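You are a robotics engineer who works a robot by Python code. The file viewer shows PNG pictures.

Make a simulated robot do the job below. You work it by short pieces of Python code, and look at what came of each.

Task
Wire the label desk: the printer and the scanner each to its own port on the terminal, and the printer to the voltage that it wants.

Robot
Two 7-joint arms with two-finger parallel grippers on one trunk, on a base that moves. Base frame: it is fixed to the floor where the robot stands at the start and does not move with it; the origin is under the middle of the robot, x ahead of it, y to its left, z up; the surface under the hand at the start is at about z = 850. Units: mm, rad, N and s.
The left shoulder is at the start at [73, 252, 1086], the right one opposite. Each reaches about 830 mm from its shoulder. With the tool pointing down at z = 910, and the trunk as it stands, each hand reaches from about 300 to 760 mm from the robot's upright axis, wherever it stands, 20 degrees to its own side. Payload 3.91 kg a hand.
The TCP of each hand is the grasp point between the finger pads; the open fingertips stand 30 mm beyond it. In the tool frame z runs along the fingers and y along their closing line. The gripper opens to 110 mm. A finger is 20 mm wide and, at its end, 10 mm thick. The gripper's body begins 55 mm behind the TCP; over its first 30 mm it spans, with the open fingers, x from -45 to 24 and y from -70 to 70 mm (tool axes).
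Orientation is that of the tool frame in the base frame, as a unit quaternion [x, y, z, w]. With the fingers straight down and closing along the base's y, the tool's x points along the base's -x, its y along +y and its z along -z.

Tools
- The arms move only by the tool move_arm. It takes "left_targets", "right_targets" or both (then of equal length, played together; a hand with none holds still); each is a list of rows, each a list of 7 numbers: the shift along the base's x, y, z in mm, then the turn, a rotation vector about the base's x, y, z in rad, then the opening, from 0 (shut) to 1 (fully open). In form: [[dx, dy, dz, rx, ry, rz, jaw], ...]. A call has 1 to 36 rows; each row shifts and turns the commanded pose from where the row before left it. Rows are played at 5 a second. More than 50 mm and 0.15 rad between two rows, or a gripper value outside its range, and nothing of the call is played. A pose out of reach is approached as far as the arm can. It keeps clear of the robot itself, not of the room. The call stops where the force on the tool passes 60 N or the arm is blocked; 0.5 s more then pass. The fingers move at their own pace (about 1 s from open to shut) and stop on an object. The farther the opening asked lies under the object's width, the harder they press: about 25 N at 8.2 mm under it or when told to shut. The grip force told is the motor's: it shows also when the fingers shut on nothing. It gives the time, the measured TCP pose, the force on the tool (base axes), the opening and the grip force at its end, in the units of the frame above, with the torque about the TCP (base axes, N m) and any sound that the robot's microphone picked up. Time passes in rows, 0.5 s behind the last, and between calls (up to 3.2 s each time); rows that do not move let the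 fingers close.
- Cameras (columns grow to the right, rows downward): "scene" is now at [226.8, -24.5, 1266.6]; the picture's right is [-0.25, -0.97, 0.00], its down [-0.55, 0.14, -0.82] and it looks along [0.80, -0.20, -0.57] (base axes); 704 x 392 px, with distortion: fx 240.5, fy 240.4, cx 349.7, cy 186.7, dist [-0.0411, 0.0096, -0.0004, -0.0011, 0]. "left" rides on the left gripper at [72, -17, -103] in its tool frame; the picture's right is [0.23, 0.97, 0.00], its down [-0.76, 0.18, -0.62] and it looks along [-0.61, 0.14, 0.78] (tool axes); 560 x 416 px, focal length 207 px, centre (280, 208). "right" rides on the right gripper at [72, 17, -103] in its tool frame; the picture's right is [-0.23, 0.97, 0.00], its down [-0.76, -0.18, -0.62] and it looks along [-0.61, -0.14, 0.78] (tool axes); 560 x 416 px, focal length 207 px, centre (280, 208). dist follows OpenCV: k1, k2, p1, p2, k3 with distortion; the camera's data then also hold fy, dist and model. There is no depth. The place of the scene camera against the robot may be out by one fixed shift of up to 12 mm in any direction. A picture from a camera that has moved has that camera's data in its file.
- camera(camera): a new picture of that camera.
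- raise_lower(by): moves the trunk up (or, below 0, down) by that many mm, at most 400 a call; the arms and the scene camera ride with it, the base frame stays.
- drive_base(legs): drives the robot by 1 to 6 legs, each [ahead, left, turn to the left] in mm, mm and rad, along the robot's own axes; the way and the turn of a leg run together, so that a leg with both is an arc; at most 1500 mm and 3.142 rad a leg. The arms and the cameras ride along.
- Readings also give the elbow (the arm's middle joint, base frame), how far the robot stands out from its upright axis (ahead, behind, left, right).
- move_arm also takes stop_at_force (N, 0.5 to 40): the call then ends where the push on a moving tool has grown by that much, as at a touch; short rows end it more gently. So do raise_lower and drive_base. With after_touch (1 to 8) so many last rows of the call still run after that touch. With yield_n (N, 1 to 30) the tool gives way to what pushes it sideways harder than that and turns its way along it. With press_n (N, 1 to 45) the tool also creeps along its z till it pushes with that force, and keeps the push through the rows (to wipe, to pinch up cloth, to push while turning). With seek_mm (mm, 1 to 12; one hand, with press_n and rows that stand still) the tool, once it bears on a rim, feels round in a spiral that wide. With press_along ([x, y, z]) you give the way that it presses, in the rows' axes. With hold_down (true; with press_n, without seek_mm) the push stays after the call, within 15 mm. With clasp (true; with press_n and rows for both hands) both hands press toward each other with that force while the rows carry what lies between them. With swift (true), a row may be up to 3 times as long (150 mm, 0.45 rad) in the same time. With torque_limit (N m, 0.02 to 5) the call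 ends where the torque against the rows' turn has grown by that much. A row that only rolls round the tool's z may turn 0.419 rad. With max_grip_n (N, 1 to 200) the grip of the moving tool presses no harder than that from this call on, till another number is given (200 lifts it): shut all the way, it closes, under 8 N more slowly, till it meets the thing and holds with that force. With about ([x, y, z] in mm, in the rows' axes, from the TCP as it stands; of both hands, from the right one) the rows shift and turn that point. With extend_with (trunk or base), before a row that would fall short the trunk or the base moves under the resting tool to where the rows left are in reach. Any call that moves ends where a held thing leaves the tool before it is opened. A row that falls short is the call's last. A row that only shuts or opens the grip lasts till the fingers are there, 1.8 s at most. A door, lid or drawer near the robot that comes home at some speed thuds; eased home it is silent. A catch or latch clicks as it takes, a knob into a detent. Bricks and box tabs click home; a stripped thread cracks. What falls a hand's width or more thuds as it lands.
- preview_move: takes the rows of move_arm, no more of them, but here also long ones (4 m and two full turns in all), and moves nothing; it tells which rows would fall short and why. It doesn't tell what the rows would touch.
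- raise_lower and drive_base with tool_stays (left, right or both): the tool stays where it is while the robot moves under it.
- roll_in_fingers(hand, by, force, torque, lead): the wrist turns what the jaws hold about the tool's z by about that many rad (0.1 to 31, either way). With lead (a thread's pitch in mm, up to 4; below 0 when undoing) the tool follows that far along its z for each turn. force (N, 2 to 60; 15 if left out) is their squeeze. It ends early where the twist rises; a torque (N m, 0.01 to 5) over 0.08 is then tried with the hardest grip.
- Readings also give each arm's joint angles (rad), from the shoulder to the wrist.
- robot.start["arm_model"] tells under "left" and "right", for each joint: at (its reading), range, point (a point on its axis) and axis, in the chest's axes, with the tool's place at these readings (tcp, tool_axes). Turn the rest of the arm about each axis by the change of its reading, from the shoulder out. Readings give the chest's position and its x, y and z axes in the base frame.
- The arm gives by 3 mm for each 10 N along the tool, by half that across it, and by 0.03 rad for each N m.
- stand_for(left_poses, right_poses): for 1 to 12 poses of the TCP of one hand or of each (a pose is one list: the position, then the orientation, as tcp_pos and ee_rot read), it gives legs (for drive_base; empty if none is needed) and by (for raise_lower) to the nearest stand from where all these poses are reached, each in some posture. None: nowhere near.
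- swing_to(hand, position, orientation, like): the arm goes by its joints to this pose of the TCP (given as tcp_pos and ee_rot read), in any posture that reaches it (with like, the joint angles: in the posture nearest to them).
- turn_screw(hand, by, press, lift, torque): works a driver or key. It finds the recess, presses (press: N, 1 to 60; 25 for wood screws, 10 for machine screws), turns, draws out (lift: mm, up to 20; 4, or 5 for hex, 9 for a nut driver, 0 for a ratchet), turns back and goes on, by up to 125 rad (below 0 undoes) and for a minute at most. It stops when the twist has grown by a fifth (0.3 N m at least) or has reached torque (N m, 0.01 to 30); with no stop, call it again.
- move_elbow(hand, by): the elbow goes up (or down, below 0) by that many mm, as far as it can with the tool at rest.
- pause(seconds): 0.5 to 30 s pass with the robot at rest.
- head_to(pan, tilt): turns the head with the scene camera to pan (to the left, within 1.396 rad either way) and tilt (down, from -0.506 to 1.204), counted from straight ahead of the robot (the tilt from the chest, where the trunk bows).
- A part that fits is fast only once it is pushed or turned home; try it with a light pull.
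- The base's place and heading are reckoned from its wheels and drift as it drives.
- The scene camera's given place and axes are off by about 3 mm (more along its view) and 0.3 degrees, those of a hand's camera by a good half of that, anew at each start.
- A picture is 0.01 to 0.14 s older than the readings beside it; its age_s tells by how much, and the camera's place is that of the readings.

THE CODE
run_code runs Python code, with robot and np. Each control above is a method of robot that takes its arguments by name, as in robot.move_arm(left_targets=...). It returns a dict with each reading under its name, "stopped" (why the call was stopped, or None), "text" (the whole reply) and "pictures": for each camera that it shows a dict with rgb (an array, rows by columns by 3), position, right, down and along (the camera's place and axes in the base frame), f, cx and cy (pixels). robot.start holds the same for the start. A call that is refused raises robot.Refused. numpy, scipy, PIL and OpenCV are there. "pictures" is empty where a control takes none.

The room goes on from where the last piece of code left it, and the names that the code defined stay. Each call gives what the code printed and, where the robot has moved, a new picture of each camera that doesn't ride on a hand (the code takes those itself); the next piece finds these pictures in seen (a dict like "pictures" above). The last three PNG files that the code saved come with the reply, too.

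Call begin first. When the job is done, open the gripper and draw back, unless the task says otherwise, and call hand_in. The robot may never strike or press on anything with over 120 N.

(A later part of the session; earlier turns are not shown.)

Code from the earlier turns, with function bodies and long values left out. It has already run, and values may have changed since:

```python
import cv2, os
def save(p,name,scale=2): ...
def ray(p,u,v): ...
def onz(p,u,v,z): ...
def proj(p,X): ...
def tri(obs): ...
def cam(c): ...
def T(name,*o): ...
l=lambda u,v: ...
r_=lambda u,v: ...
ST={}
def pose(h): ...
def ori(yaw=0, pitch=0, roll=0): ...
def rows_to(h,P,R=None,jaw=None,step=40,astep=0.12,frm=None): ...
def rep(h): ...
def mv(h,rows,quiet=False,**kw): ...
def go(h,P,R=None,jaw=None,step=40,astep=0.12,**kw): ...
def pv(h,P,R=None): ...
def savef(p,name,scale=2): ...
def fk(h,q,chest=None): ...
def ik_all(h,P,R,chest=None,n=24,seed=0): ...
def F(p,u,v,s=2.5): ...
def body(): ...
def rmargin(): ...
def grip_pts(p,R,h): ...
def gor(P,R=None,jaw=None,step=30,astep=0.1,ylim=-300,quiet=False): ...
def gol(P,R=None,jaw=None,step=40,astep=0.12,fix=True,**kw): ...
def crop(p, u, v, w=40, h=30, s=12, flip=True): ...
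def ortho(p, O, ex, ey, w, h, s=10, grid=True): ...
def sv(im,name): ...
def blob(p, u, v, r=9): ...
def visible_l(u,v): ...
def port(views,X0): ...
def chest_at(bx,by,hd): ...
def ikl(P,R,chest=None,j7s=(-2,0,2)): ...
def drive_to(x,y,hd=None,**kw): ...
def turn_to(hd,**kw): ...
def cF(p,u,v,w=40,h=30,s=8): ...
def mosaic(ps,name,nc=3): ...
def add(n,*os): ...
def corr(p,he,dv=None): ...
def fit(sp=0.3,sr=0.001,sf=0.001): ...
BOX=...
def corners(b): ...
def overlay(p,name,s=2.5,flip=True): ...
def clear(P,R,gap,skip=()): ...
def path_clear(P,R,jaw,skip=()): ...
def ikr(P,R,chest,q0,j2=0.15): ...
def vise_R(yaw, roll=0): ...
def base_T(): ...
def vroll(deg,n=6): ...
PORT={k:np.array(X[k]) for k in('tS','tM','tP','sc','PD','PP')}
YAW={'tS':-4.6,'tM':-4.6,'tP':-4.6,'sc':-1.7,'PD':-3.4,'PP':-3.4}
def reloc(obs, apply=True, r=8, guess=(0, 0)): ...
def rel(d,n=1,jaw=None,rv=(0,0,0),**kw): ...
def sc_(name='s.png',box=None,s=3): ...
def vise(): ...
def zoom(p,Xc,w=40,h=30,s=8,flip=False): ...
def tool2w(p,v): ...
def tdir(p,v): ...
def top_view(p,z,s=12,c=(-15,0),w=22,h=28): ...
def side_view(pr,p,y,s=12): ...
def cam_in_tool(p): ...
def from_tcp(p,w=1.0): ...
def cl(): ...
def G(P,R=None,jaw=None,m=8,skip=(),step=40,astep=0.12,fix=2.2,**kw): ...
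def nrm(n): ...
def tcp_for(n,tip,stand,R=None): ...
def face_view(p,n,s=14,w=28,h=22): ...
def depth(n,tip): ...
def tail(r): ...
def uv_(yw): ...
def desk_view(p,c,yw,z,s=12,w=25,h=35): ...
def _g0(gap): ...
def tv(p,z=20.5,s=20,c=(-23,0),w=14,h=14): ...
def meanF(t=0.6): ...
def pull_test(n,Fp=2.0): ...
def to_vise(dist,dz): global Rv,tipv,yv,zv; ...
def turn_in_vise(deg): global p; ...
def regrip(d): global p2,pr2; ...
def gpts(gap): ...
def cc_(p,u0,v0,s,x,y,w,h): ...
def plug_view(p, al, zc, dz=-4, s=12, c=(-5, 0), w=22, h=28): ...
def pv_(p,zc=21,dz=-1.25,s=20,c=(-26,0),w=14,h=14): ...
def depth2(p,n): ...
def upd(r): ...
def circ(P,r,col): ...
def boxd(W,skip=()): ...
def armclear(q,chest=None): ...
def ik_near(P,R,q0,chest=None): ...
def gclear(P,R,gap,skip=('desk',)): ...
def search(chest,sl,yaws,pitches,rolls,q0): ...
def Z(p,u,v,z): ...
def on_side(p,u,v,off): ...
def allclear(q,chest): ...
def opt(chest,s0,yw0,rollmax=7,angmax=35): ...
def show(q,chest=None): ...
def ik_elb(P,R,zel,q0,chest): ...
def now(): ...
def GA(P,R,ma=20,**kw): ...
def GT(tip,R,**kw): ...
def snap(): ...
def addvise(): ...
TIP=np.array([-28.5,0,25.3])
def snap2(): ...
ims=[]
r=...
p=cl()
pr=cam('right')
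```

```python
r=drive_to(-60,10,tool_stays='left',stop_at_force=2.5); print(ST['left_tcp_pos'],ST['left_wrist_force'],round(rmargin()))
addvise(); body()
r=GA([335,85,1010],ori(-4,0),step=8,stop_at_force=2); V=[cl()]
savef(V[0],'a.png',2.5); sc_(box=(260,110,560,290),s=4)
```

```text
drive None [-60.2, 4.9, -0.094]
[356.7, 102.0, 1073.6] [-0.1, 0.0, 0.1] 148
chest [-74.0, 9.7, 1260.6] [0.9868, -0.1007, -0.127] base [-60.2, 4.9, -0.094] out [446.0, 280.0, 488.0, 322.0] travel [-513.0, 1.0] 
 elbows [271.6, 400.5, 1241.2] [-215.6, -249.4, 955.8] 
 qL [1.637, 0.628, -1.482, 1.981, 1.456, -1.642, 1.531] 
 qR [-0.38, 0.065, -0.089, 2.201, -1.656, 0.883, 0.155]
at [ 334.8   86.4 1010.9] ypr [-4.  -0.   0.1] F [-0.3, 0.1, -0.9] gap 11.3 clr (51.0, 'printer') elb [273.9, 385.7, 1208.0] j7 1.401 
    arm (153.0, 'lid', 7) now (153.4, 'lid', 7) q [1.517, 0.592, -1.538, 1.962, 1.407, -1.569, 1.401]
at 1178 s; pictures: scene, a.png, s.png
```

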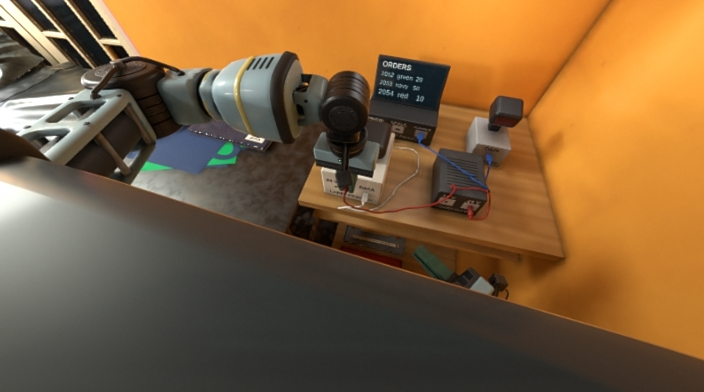

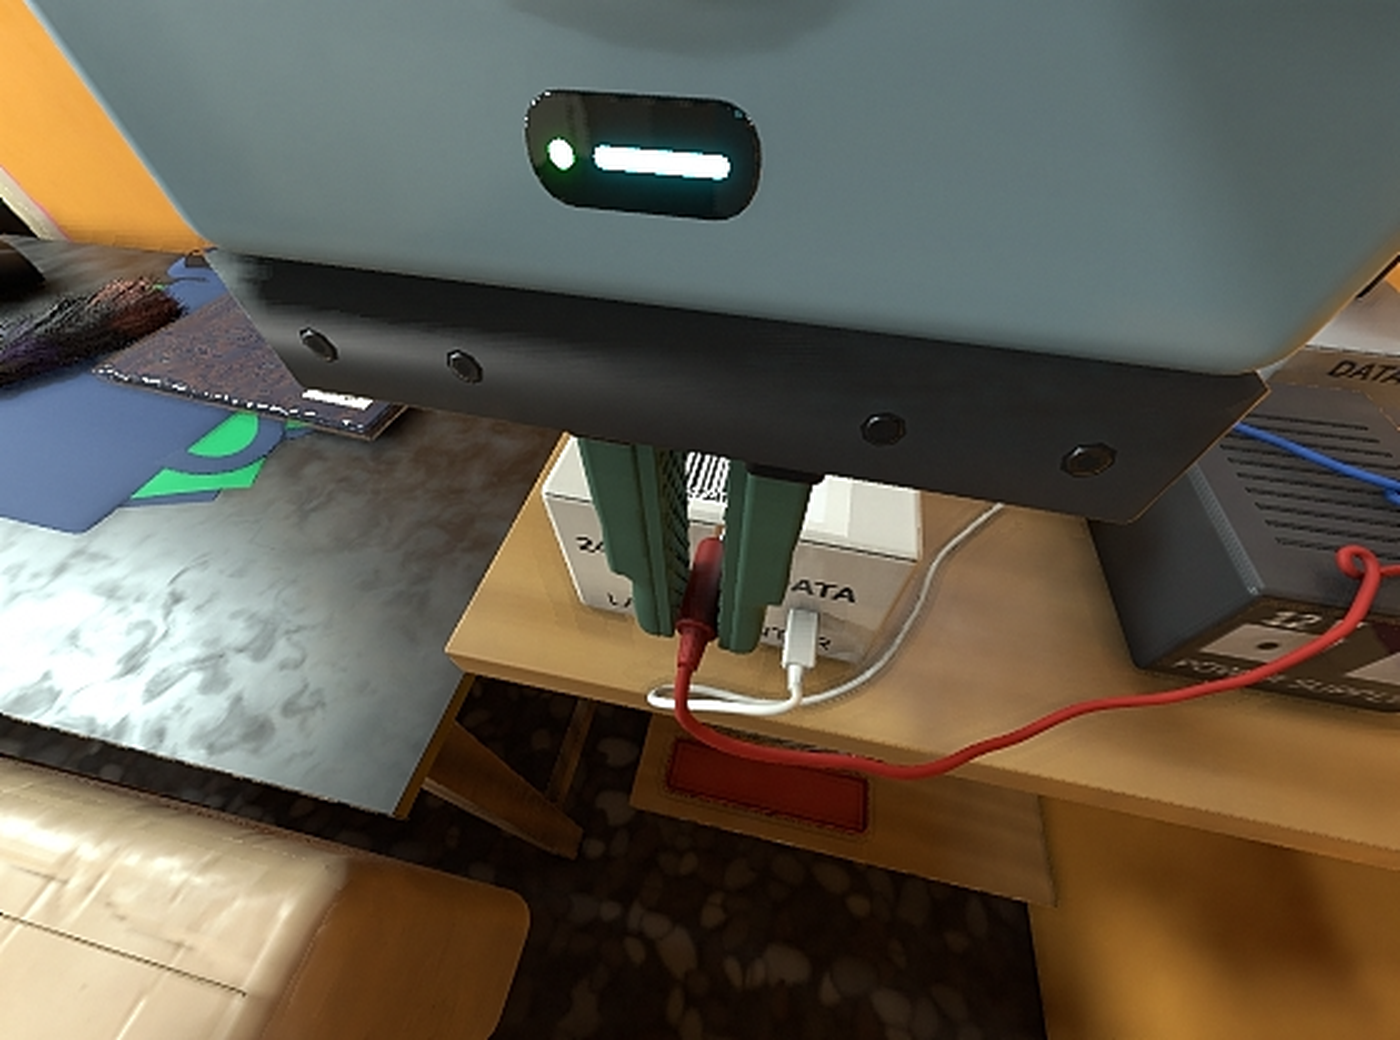

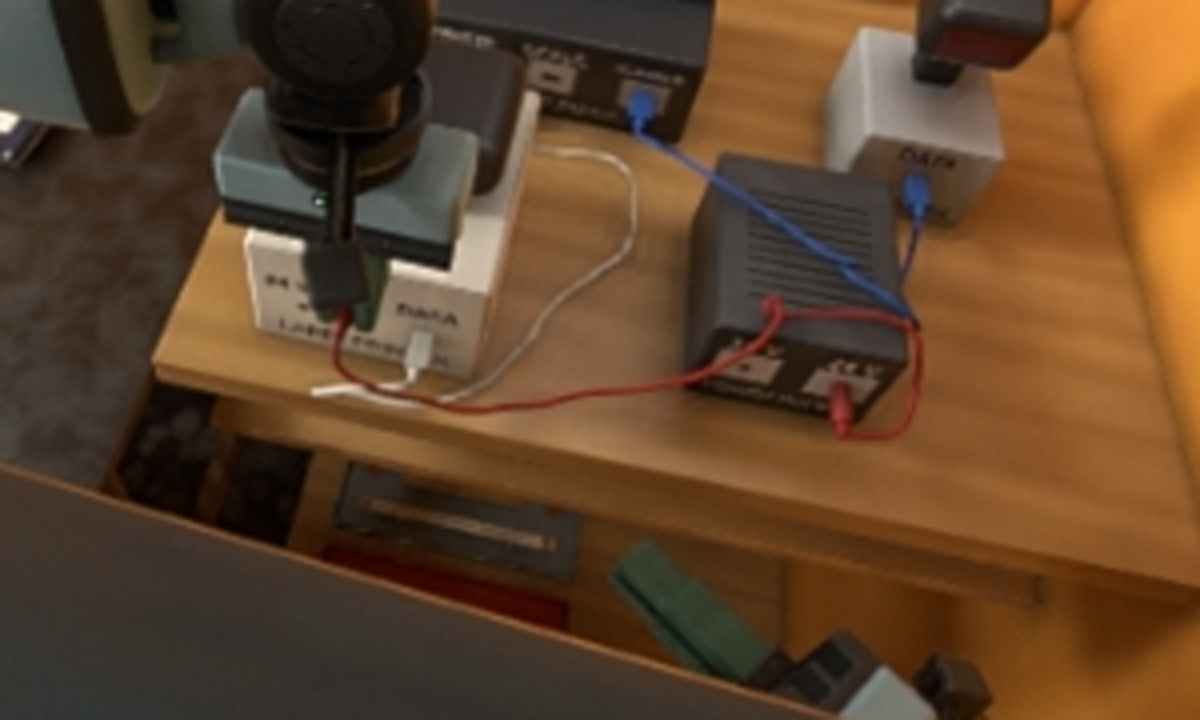

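```python
r=GA([335,65,985],ori(-4,0),step=8,stop_at_force=2); V.append(cl())
r=GA([345,95,955],ori(4,0),step=8,stop_at_force=2); V.append(cl())
savef(V[1],'a.png',2); savef(V[2],'b.png',2)
for v in V: print([ (k,np.round((np.array([559,415])-proj(v,PORT[k]))*2)) for k in ('PP','12')])
```

```text
at [334.4  66.2 984.1] ypr [-4.1  0.1 -0.3] F [0.8, 0.2, -0.1] gap 11.3 clr (43.6, 'printer') elb [277.0, 369.5, 1193.3] j7 1.415 
    arm (130.5, 'printer', 7) now (129.4, 'printer', 7) q [1.471, 0.532, -1.562, 1.911, 1.351, -1.531, 1.415]
at [343.5  94.5 954.9] ypr [ 4.  -0.1  0.1] F [0.3, 0.2, 0.3] gap 11.3 clr (32.9, 'printer') elb [265.5, 391.0, 1182.9] j7 1.48 
    arm (99.5, 'printer', 7) now (98.7, 'printer', 7) q [1.428, 0.597, -1.593, 1.89, 1.306, -1.48, 1.48]
[('PP', array([501., 460.])), ('12', array([1004.,  515.]))]
[('PP', array([460., 429.])), ('12', array([998., 487.]))]
[('PP', array([515., 412.])), ('12', array([1220.,  565.]))]
at 1183 s; pictures: scene, a.png, b.png
```

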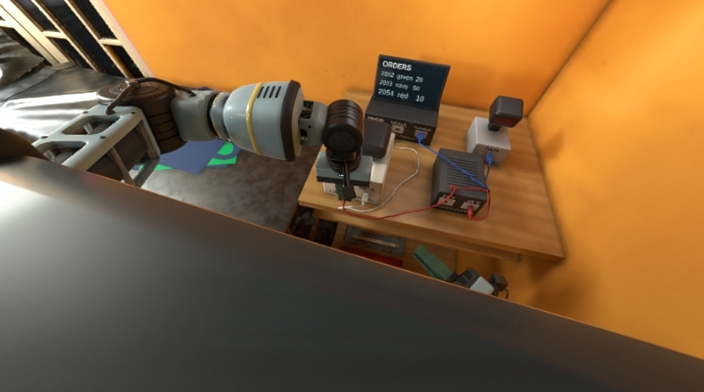

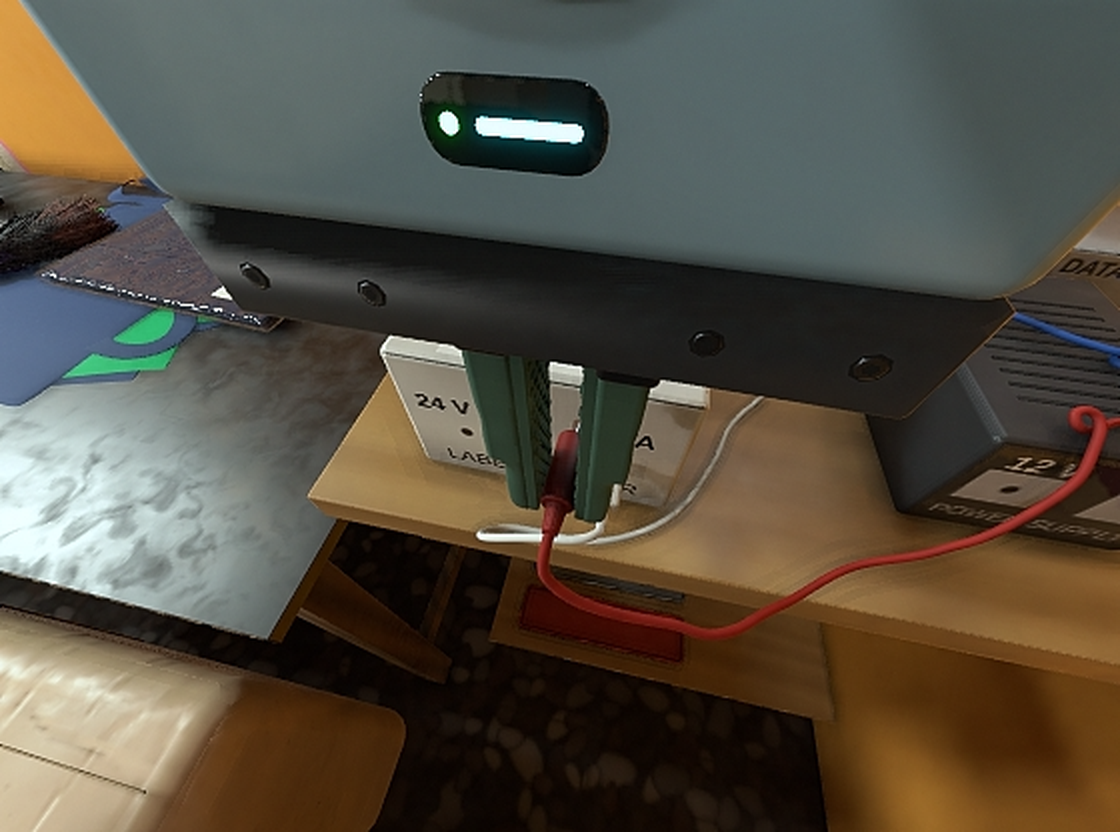

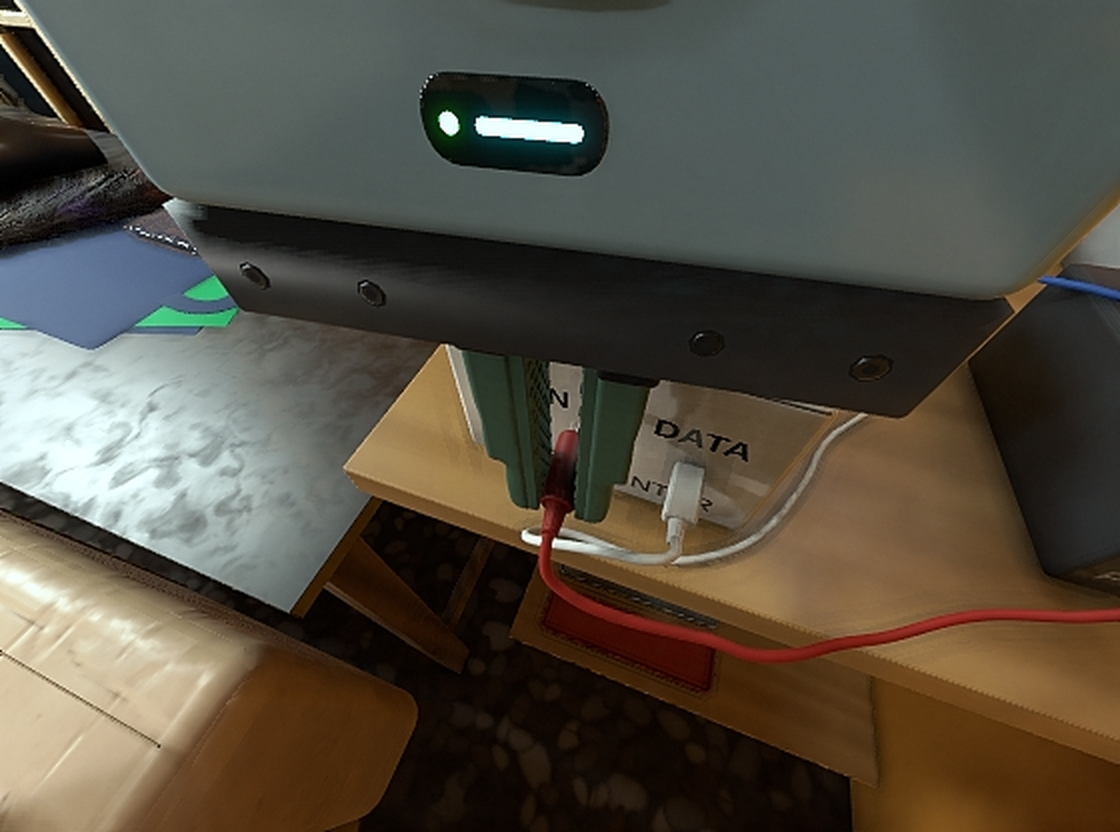

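```python
r=GA([350,122,950],ori(-25,0),step=8,stop_at_force=2); V.append(cl()); savef(V[3],'a.png',2)
keep={k:BOX.pop(k) for k in('vfing','vbody','vcam')}
reloc([(V[0],['12']),(V[1],['PP','12']),(V[3],['PP'])],guess=(-1,-5),r=6); BOX.update(keep); print(PORT['PP'],YAW['PP'])
```

```text
at [349.8 121.9 949.2] ypr [-24.8   0.   -0.2] F [0.4, -0.1, 0.2] gap 11.3 clr (25.8, 'printer') elb [261.7, 412.4, 1192.5] j7 0.932 
    arm (93.8, 'printer', 7) now (93.8, 'printer', 7) q [1.464, 0.67, -1.641, 1.909, 1.321, -1.426, 0.932]
shift [-0.42 -6.76] deg 0.66 res [-1.   0.4 -2.4 -1.1 -1.2  0.8  3.9 -0.6  0.6]
[392.16 127.52 895.4 ] -3.3118598730631623
at 1185 s; pictures: scene, a.png, t.png
```

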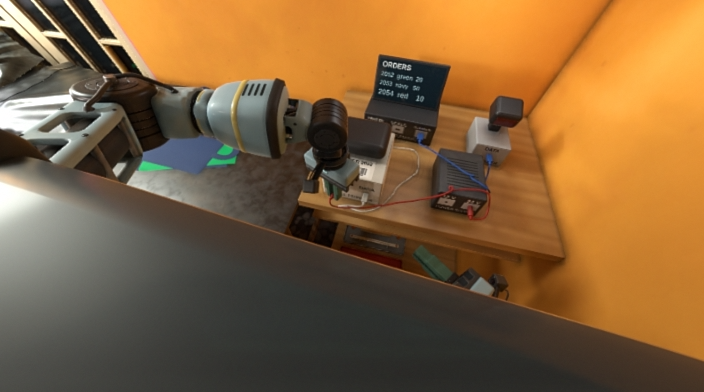

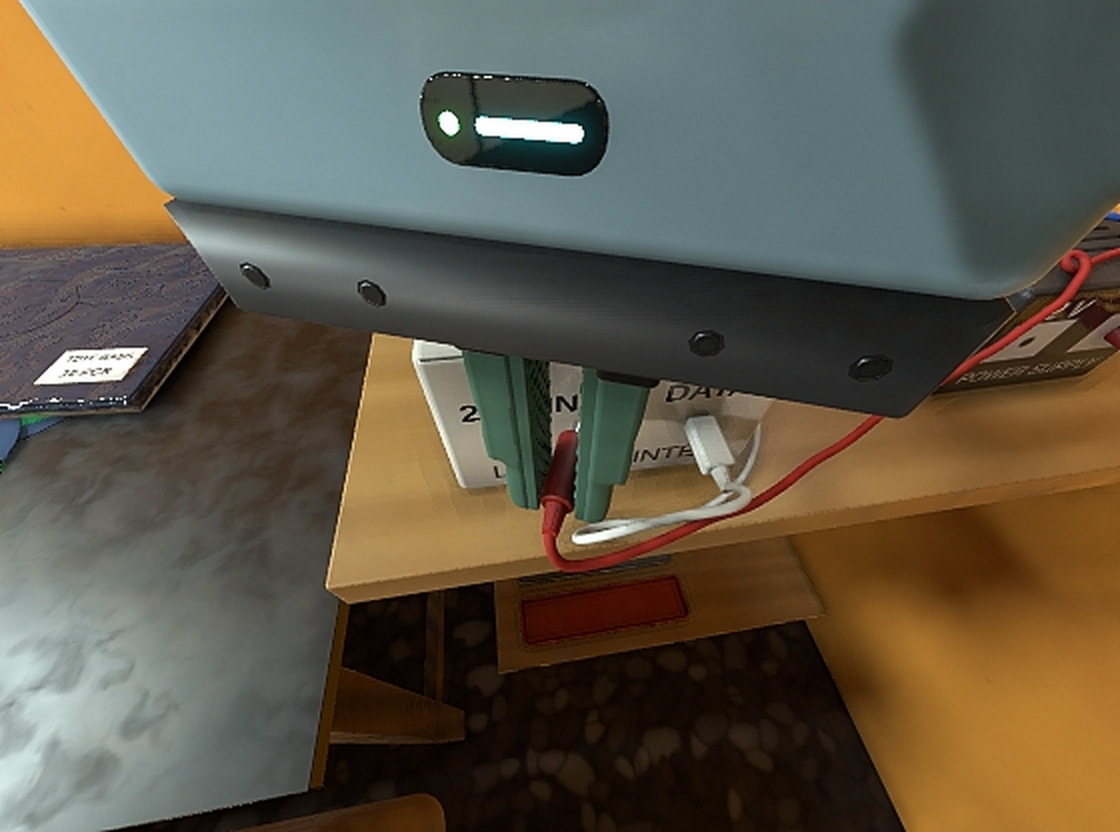

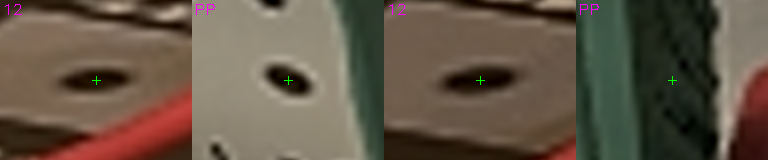

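```python
r=GA([348,102,952],ori(-35,0),step=8,stop_at_force=2); V.append(cl()); savef(V[4],'a.png',2)
keep={k:BOX.pop(k) for k in('vfing','vbody','vcam')}
reloc([(V[0],['12']),(V[1],['PP','12']),(V[3],['12']),(V[4],['PP'])],guess=(0,1),r=6); BOX.update(keep); print(PORT['PP'],YAW['PP'])
for i in(1,4): o_=blob(V[i],*proj(V[i],PORT['PP']),6); print(onz(*o_,895.4))
```

```text
at [347.7 100.5 952.1] ypr [-35.4   0.1  -0.2] F [-0.4, -0.3, -0.4] gap 11.3 clr (22.6, 'printer') elb [267.5, 394.5, 1189.8] j7 0.785 
    arm (93.1, 'printer', 7) now (95.7, 'printer', 7) q [1.471, 0.613, -1.644, 1.89, 1.328, -1.433, 0.785]
shift [-0.89  2.63] deg -0.41 res [ 0.7 -0.6 -0.2 -0.5  0.7 -0.2 -0.6  1.1 -0.3  0.4 -0.4]
[392.51 130.19 895.4 ] -3.7230227325858474
[393.22 130.64 895.4 ]
[392.15 130.56 895.4 ]
at 1187 s; pictures: scene, a.png, t.png
```

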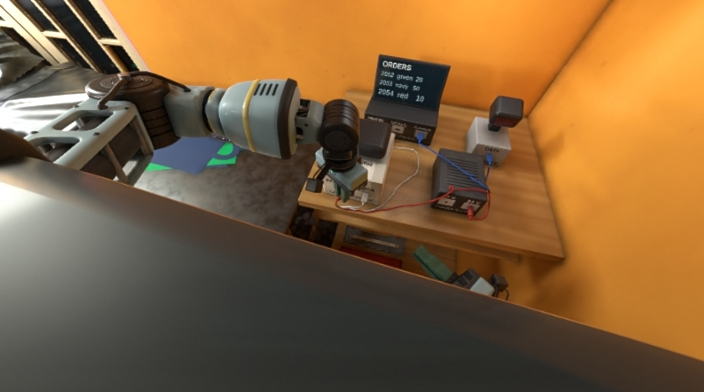

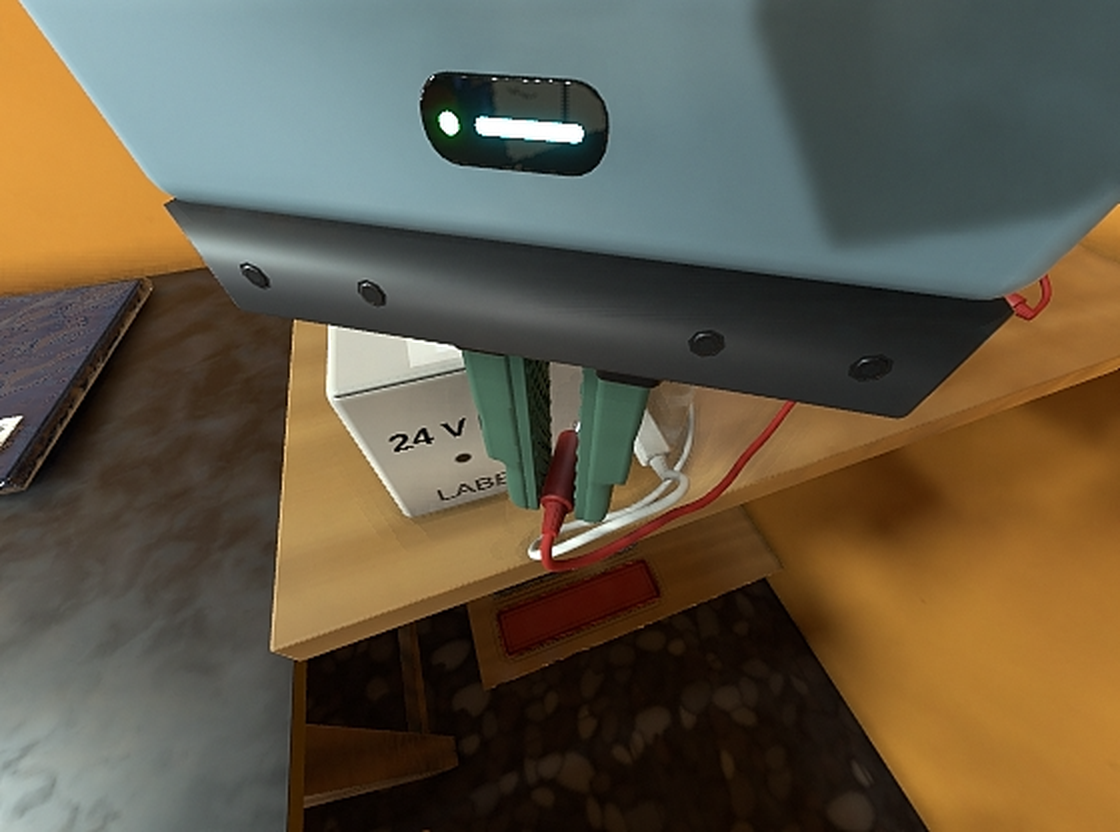

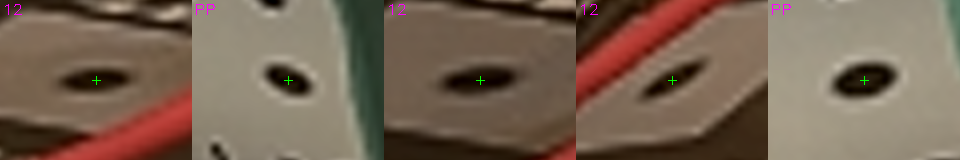

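```python
PORT['PP']=np.array([392.5,130.6,895.4]); n='PP'; nx,ny=nrm(n)
P,R=tcp_for(n,TIP,10)
r=GA(P+[-2,6,28],R,step=8,stop_at_force=2)
r=GA(P,R,step=5,stop_at_force=2)
p=cl(); print(depth2(p,n),meanF())
sv(np.hstack([cv2.resize(face_view(p,n),(1018,800)),tv(p,25.3,c=(-30,0),w=14,h=20)]),'a.png'); savef(p,'b.png',2)
```

```text
at [351.9 139.8 947.6] ypr [-3.8  0.2  0.2] F [0.6, -0.7, -0.4] gap 11.3 clr (23.3, 'printer') elb [250.8, 425.8, 1186.4] j7 1.262 
    arm (91.9, 'printer', 7) now (90.8, 'printer', 7) q [1.429, 0.716, -1.613, 1.916, 1.302, -1.442, 1.262]
at [354.6 133.1 920.7] ypr [-3.8 -0.2 -0.2] F [-0.1, -0.6, -0.5] gap 11.3 clr (14.7, 'printer') elb [250.9, 418.8, 1169.3] j7 1.244 
    arm (64.6, 'printer', 7) now (64.4, 'printer', 7) q [1.382, 0.684, -1.627, 1.861, 1.267, -1.398, 1.244]
[-9.6 -0.1  0.4] [-0.7 -0.9 -0.2]
at 1192 s; pictures: scene, a.png, b.png
```

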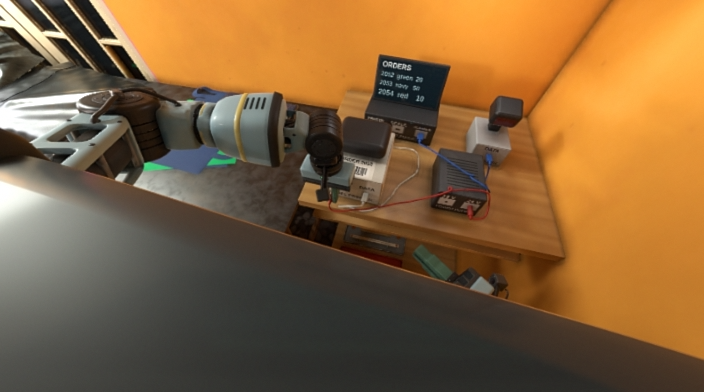

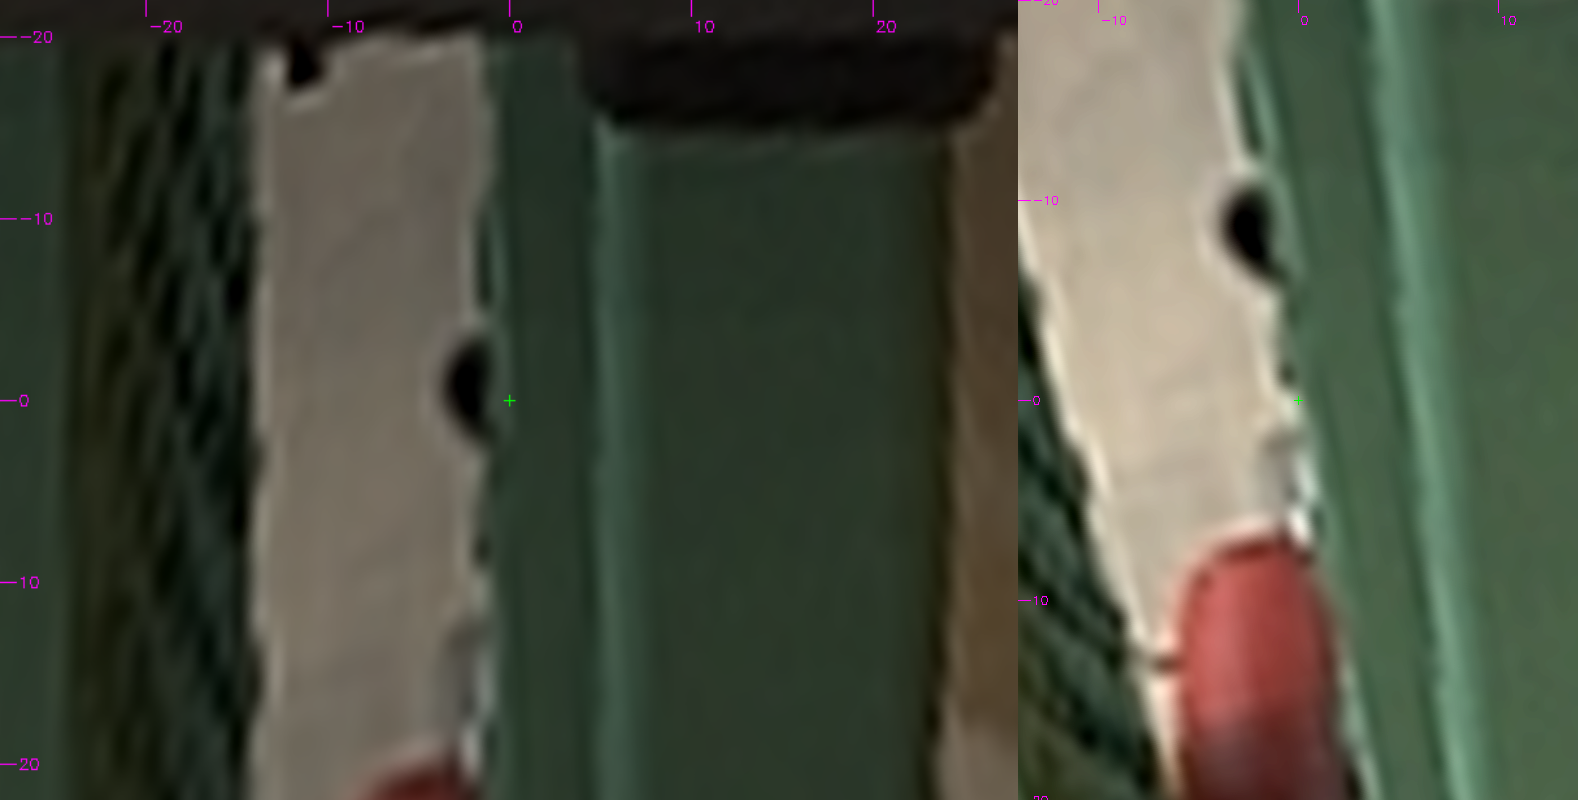

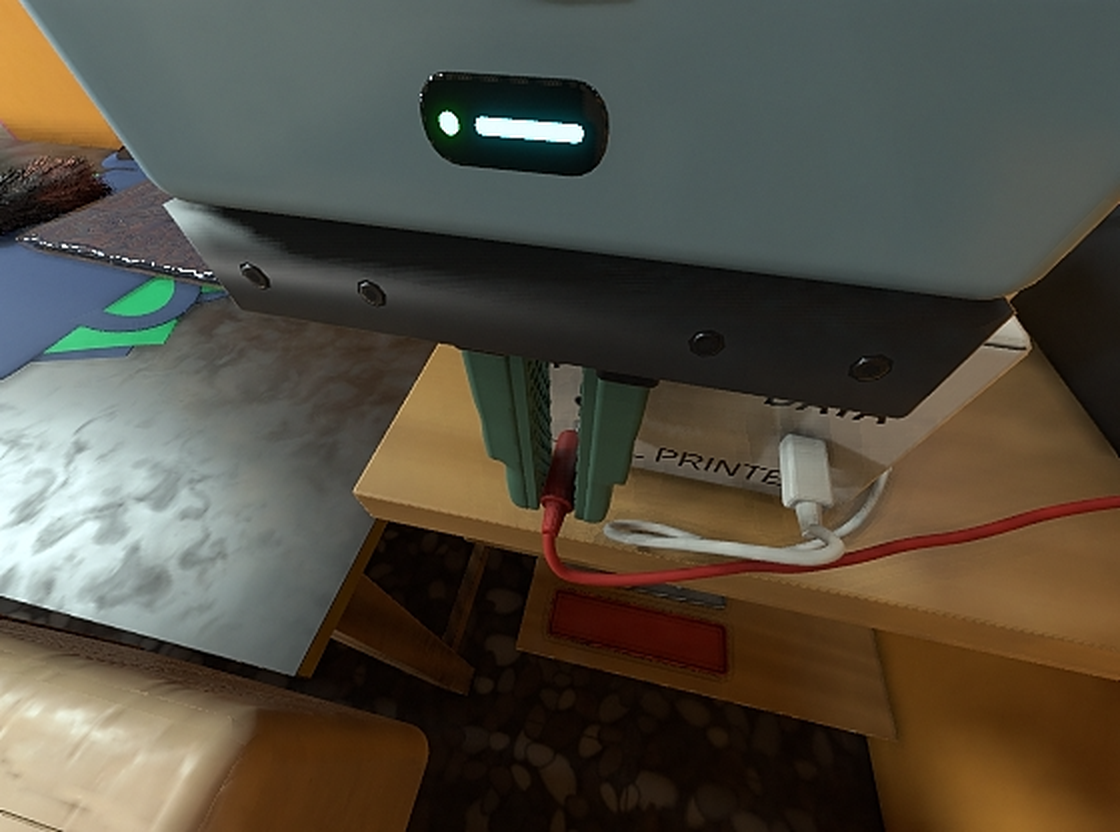

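```python
r=rel(nx*12,16,stop_at_force=3)
p=cl(); f=meanF(); print(depth2(p,n), r['stopped'], f); sv(tv(p,25.3,c=(-28,0),w=14,h=16),'a.png')
```

```text
left p [365.9 133.7 920.4] z [-0.004, -0.004, -1.0] y [0.066, 0.998, -0.004] F [-0.2, -0.6, -0.7] T [-0.03, -0.02, 0.01] gap 11.3 gf 25.0 stop stopped in row 16 (left hand): the force on the tool changed by as much as was asked; the commanded pose now lies on the row's line, as far along as the tool got
[ 1.5  1.  -0.4] stopped in row 16 (left hand): the force on the tool changed by as much as was asked; the commanded pose now lies on the row's line, as far along as the tool got [-0.7 -0.3  0.4]
at 1197 s; pictures: scene, a.png
```

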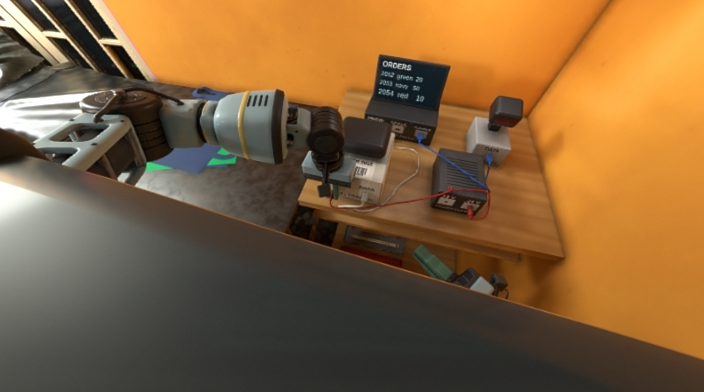

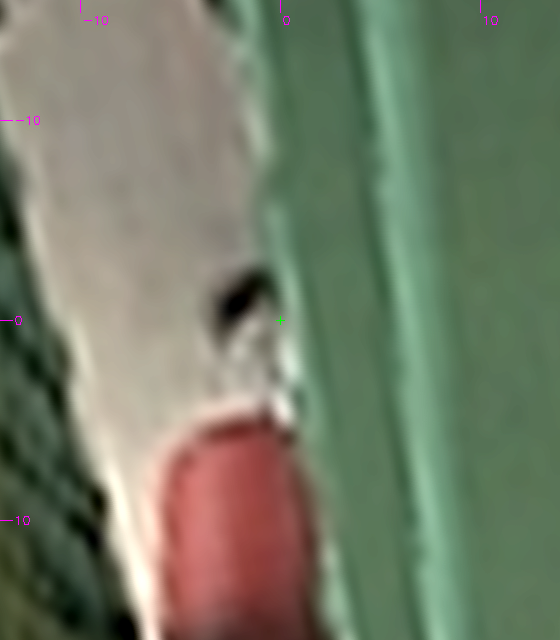

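```python
rel([0,0,0.5],1)
r=rel(nx*6,12,stop_at_force=9)
p=cl(); f=meanF(); print(depth2(p,n), r['stopped'], f); tail(r); sv(tv(p,25.3,c=(-28,0),w=14,h=16),'a.png')
```

```text
left p [365.8 133.7 920.4] z [-0.004, -0.004, -1.0] y [0.066, 0.998, -0.004] F [-0.2, 0.4, -0.3] T [-0.02, 0.0, 0.01] gap 11.3 gf 24.3 stop None
left p [368.5 132.9 921.4] z [-0.012, -0.002, -1.0] y [0.07, 0.998, -0.002] F [-5.5, -3.0, -0.6] T [-0.05, 0.16, -0.06] gap 11.3 gf 25.0 stop None
[4.1 0.5 0.8] None [-4.8 -2.7  0.4]
   | ['stops so far: 2']
at 1201 s; pictures: scene, a.png
```

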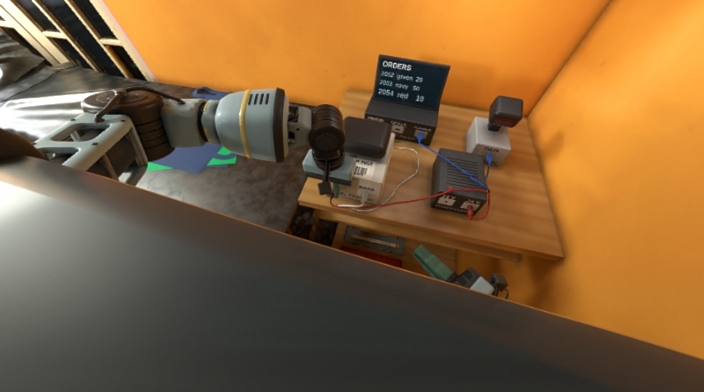

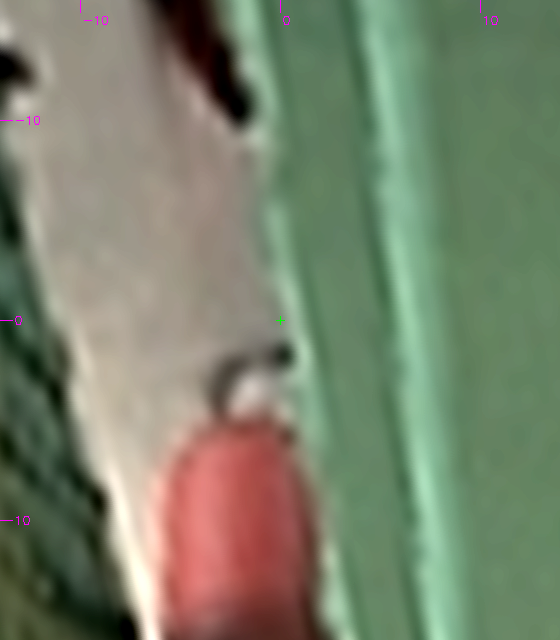

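```python
rel(-ny*0.6,1)
r=rel(nx*7.5,15,stop_at_force=12)
p=cl(); f=meanF(); print(depth2(p,n), r['stopped'], f); tail(r); sv(tv(p,25.3,c=(-28,0),w=14,h=16),'a.png')
```

```text
left p [368.5 132.9 921.4] z [-0.012, -0.002, -1.0] y [0.07, 0.998, -0.002] F [-5.9, -1.3, -0.6] T [-0.04, 0.15, -0.03] gap 11.3 gf 24.1 stop None
left p [375.5 133.  920.7] z [-0.016, -0.003, -1.0] y [0.066, 0.998, -0.005] F [-8.0, -0.7, -2.3] T [0.0, 0.28, -0.04] gap 11.3 gf 25.3 stop None
   >> heard: snap
[11.1  0.8  0.1] None [-8.8 -1.3 -1.8]
   | ['heard: snap', 'stops so far: 2']
at 1206 s; pictures: scene, a.png
```

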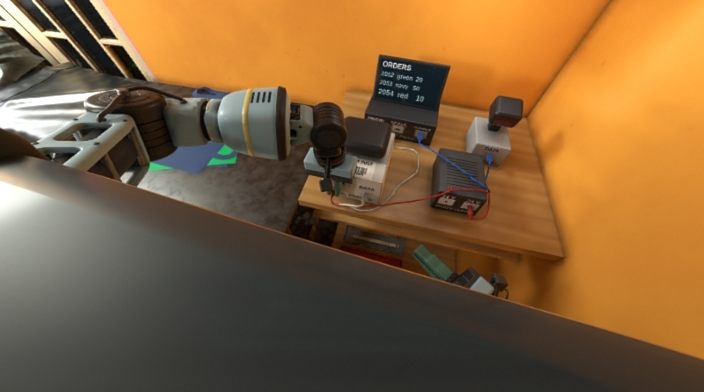

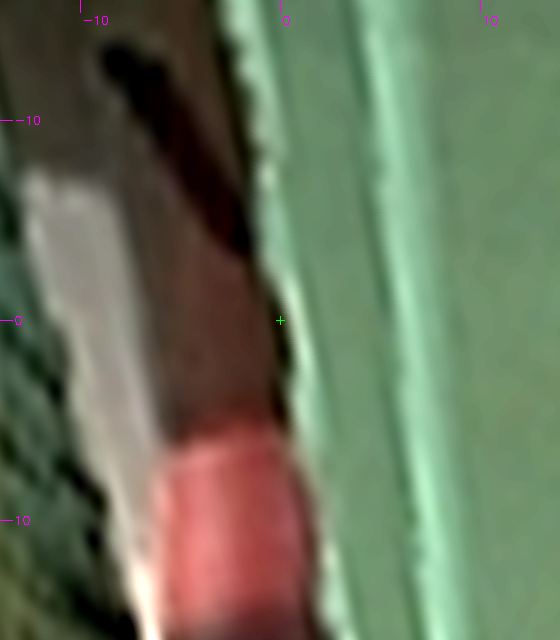

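```python
p=pull_test(n); print(depth2(p,n)); a=tv(p,25.3,c=(-28,0),w=14,h=16)
rel([0,0,0],2,jaw=0.22)
r=rel([-3,0,45],6,stop_at_force=2.5)
r=GA([335,95,985],ori(-4,10),jaw=1.0,step=10,stop_at_force=2.5)
p=cl(); sv(a,'b.png'); savef(p,'a.png',2.5)
```

```text
pull 2.4 after backing 4.8 [2.4 0.6 0.7]
[10.1  1.1  0.4]
left p [375.1 133.  920.3] z [-0.002, -0.004, -1.0] y [0.066, 0.998, -0.004] F [0.5, -0.6, 0.1] T [0.04, -0.01, 0.01] gap 24.1 gf 0.2 stop None
left p [372.1 131.1 965.9] z [-0.002, -0.004, -1.0] y [0.066, 0.998, -0.004] F [0.3, 0.5, -0.4] T [0.02, 0.01, 0.01] gap 24.1 gf 0.1 stop None
at [333.5  95.5 985.6] ypr [-3.6 10.1 -0.1] F [0.1, -0.9, 0.1] gap 109.7 clr (14.0, 'printer') elb [264.2, 402.5, 1196.4] j7 1.494 
    arm (107.0, 'lid', 7) now (138.4, 'printer', 7) q [1.475, 0.642, -1.597, 2.079, 1.161, -1.501, 1.494]
at 1216 s; pictures: scene, b.png, a.png
```

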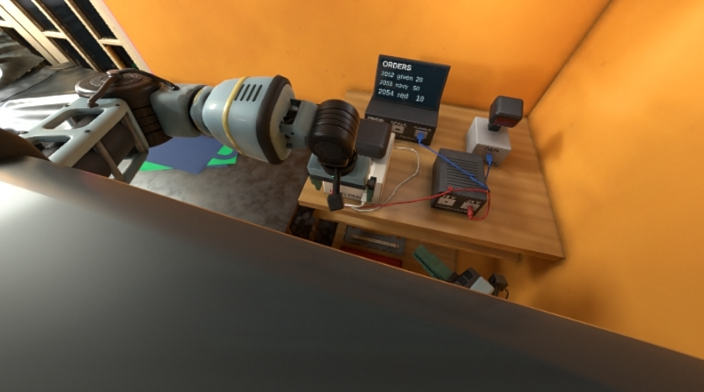

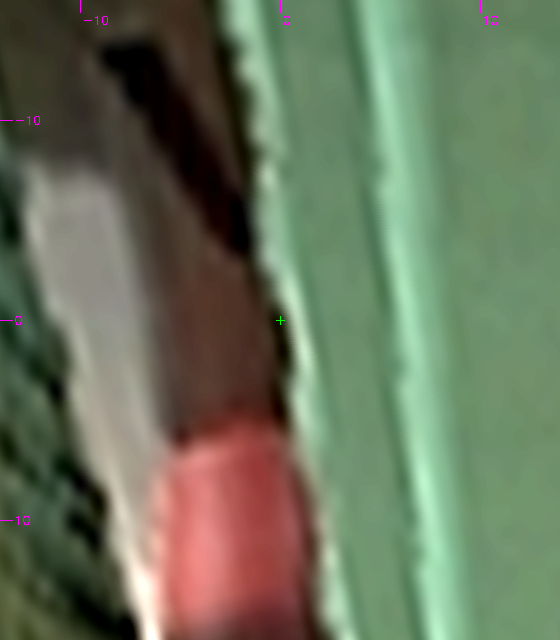

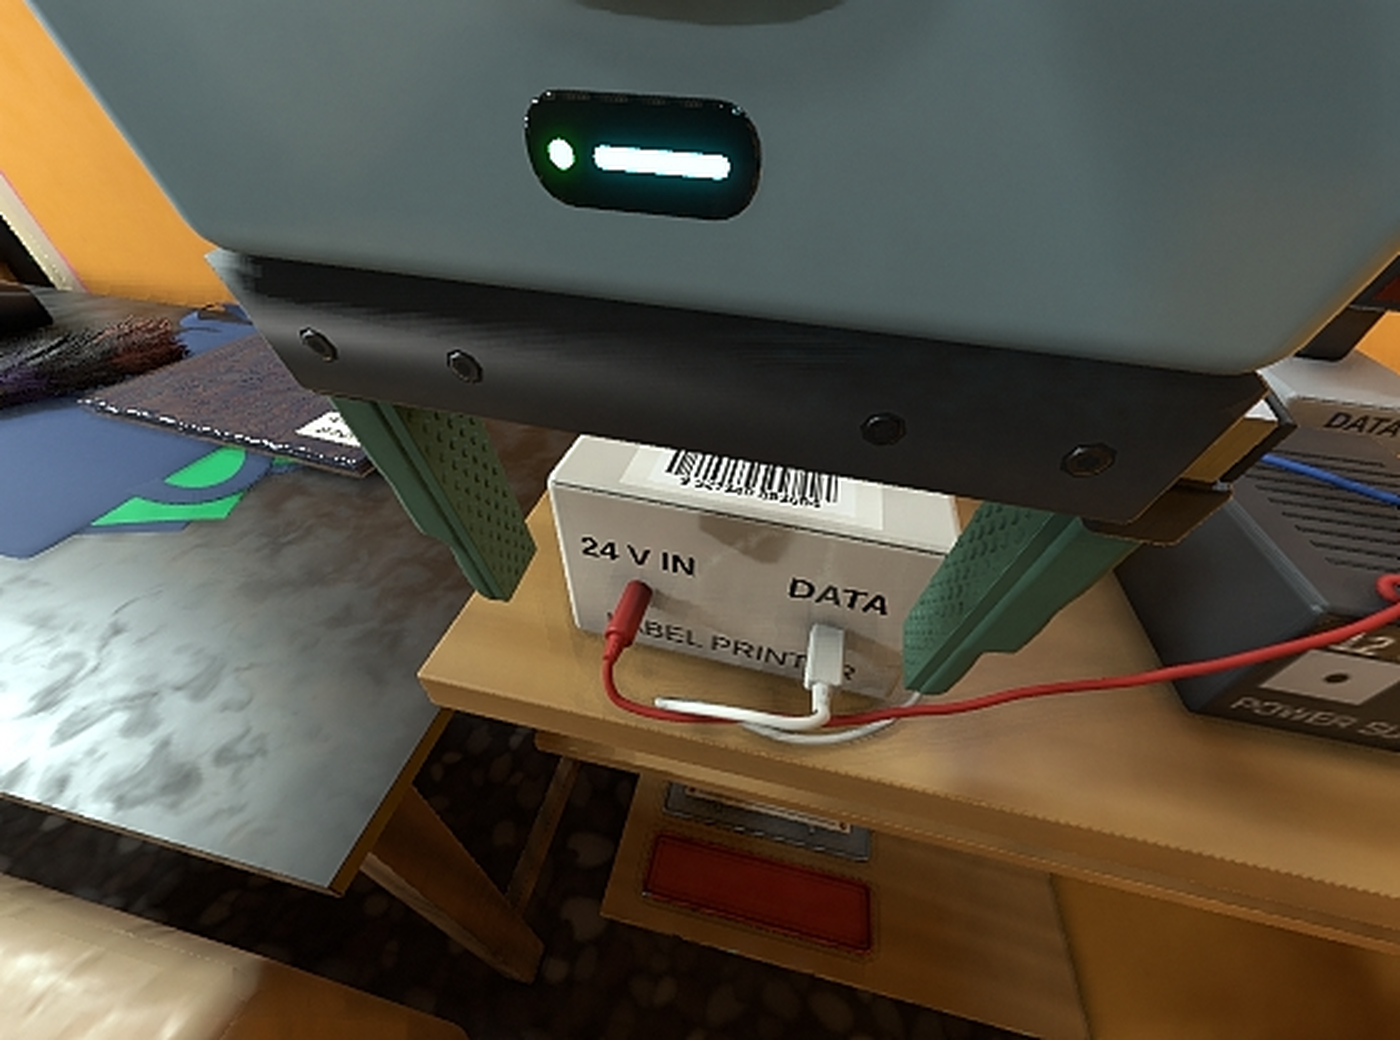

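```python
r=GA([380,40,1080],ori(-10,15),step=20,stop_at_force=2.5)
r=GA([570,0,1060],ori(-10,25),step=20,stop_at_force=2.5); p1=cl()
r=GA([430,-150,1050],ori(-25,15),step=20,stop_at_force=2.5); p2=cl()
savef(p1,'a.png',2.5); savef(p2,'b.png',2.5)
```

```text
at [ 381.    41.  1079.5] ypr [-10.   14.6   0.2] F [-0.2, -0.1, -0.3] gap 109.7 clr (35.9, 'printer') elb [291.1, 356.7, 1246.1] j7 1.347 
    arm (152.6, 'printer', 7) now (199.1, 'lid', 7) q [1.646, 0.482, -1.494, 1.913, 1.293, -1.583, 1.347]
at [ 568.     0.7 1060.5] ypr [-10.2  24.9   0.1] F [-0.1, -0.1, 0.1] gap 109.7 clr (34.5, 'lid') elb [306.1, 259.6, 1234.9] j7 0.89 
    arm (145.4, 'lid', 7) now (147.6, 'lid', 7) q [1.623, 0.201, -1.518, 1.124, 1.152, -1.288, 0.89]
at [ 430.3 -149.6 1049.3] ypr [-25.   14.7  -0. ] F [0.6, -0.9, 0.8] gap 109.7 clr (30.9, 'lid') elb [289.3, 163.5, 1229.2] j7 0.92 
    arm (148.6, 'lid', 7) now (191.3, 'lid', 3) q [1.593, -0.099, -1.503, 1.15, 1.243, -1.443, 0.92]
at 1240 s; pictures: scene, a.png, b.png
```

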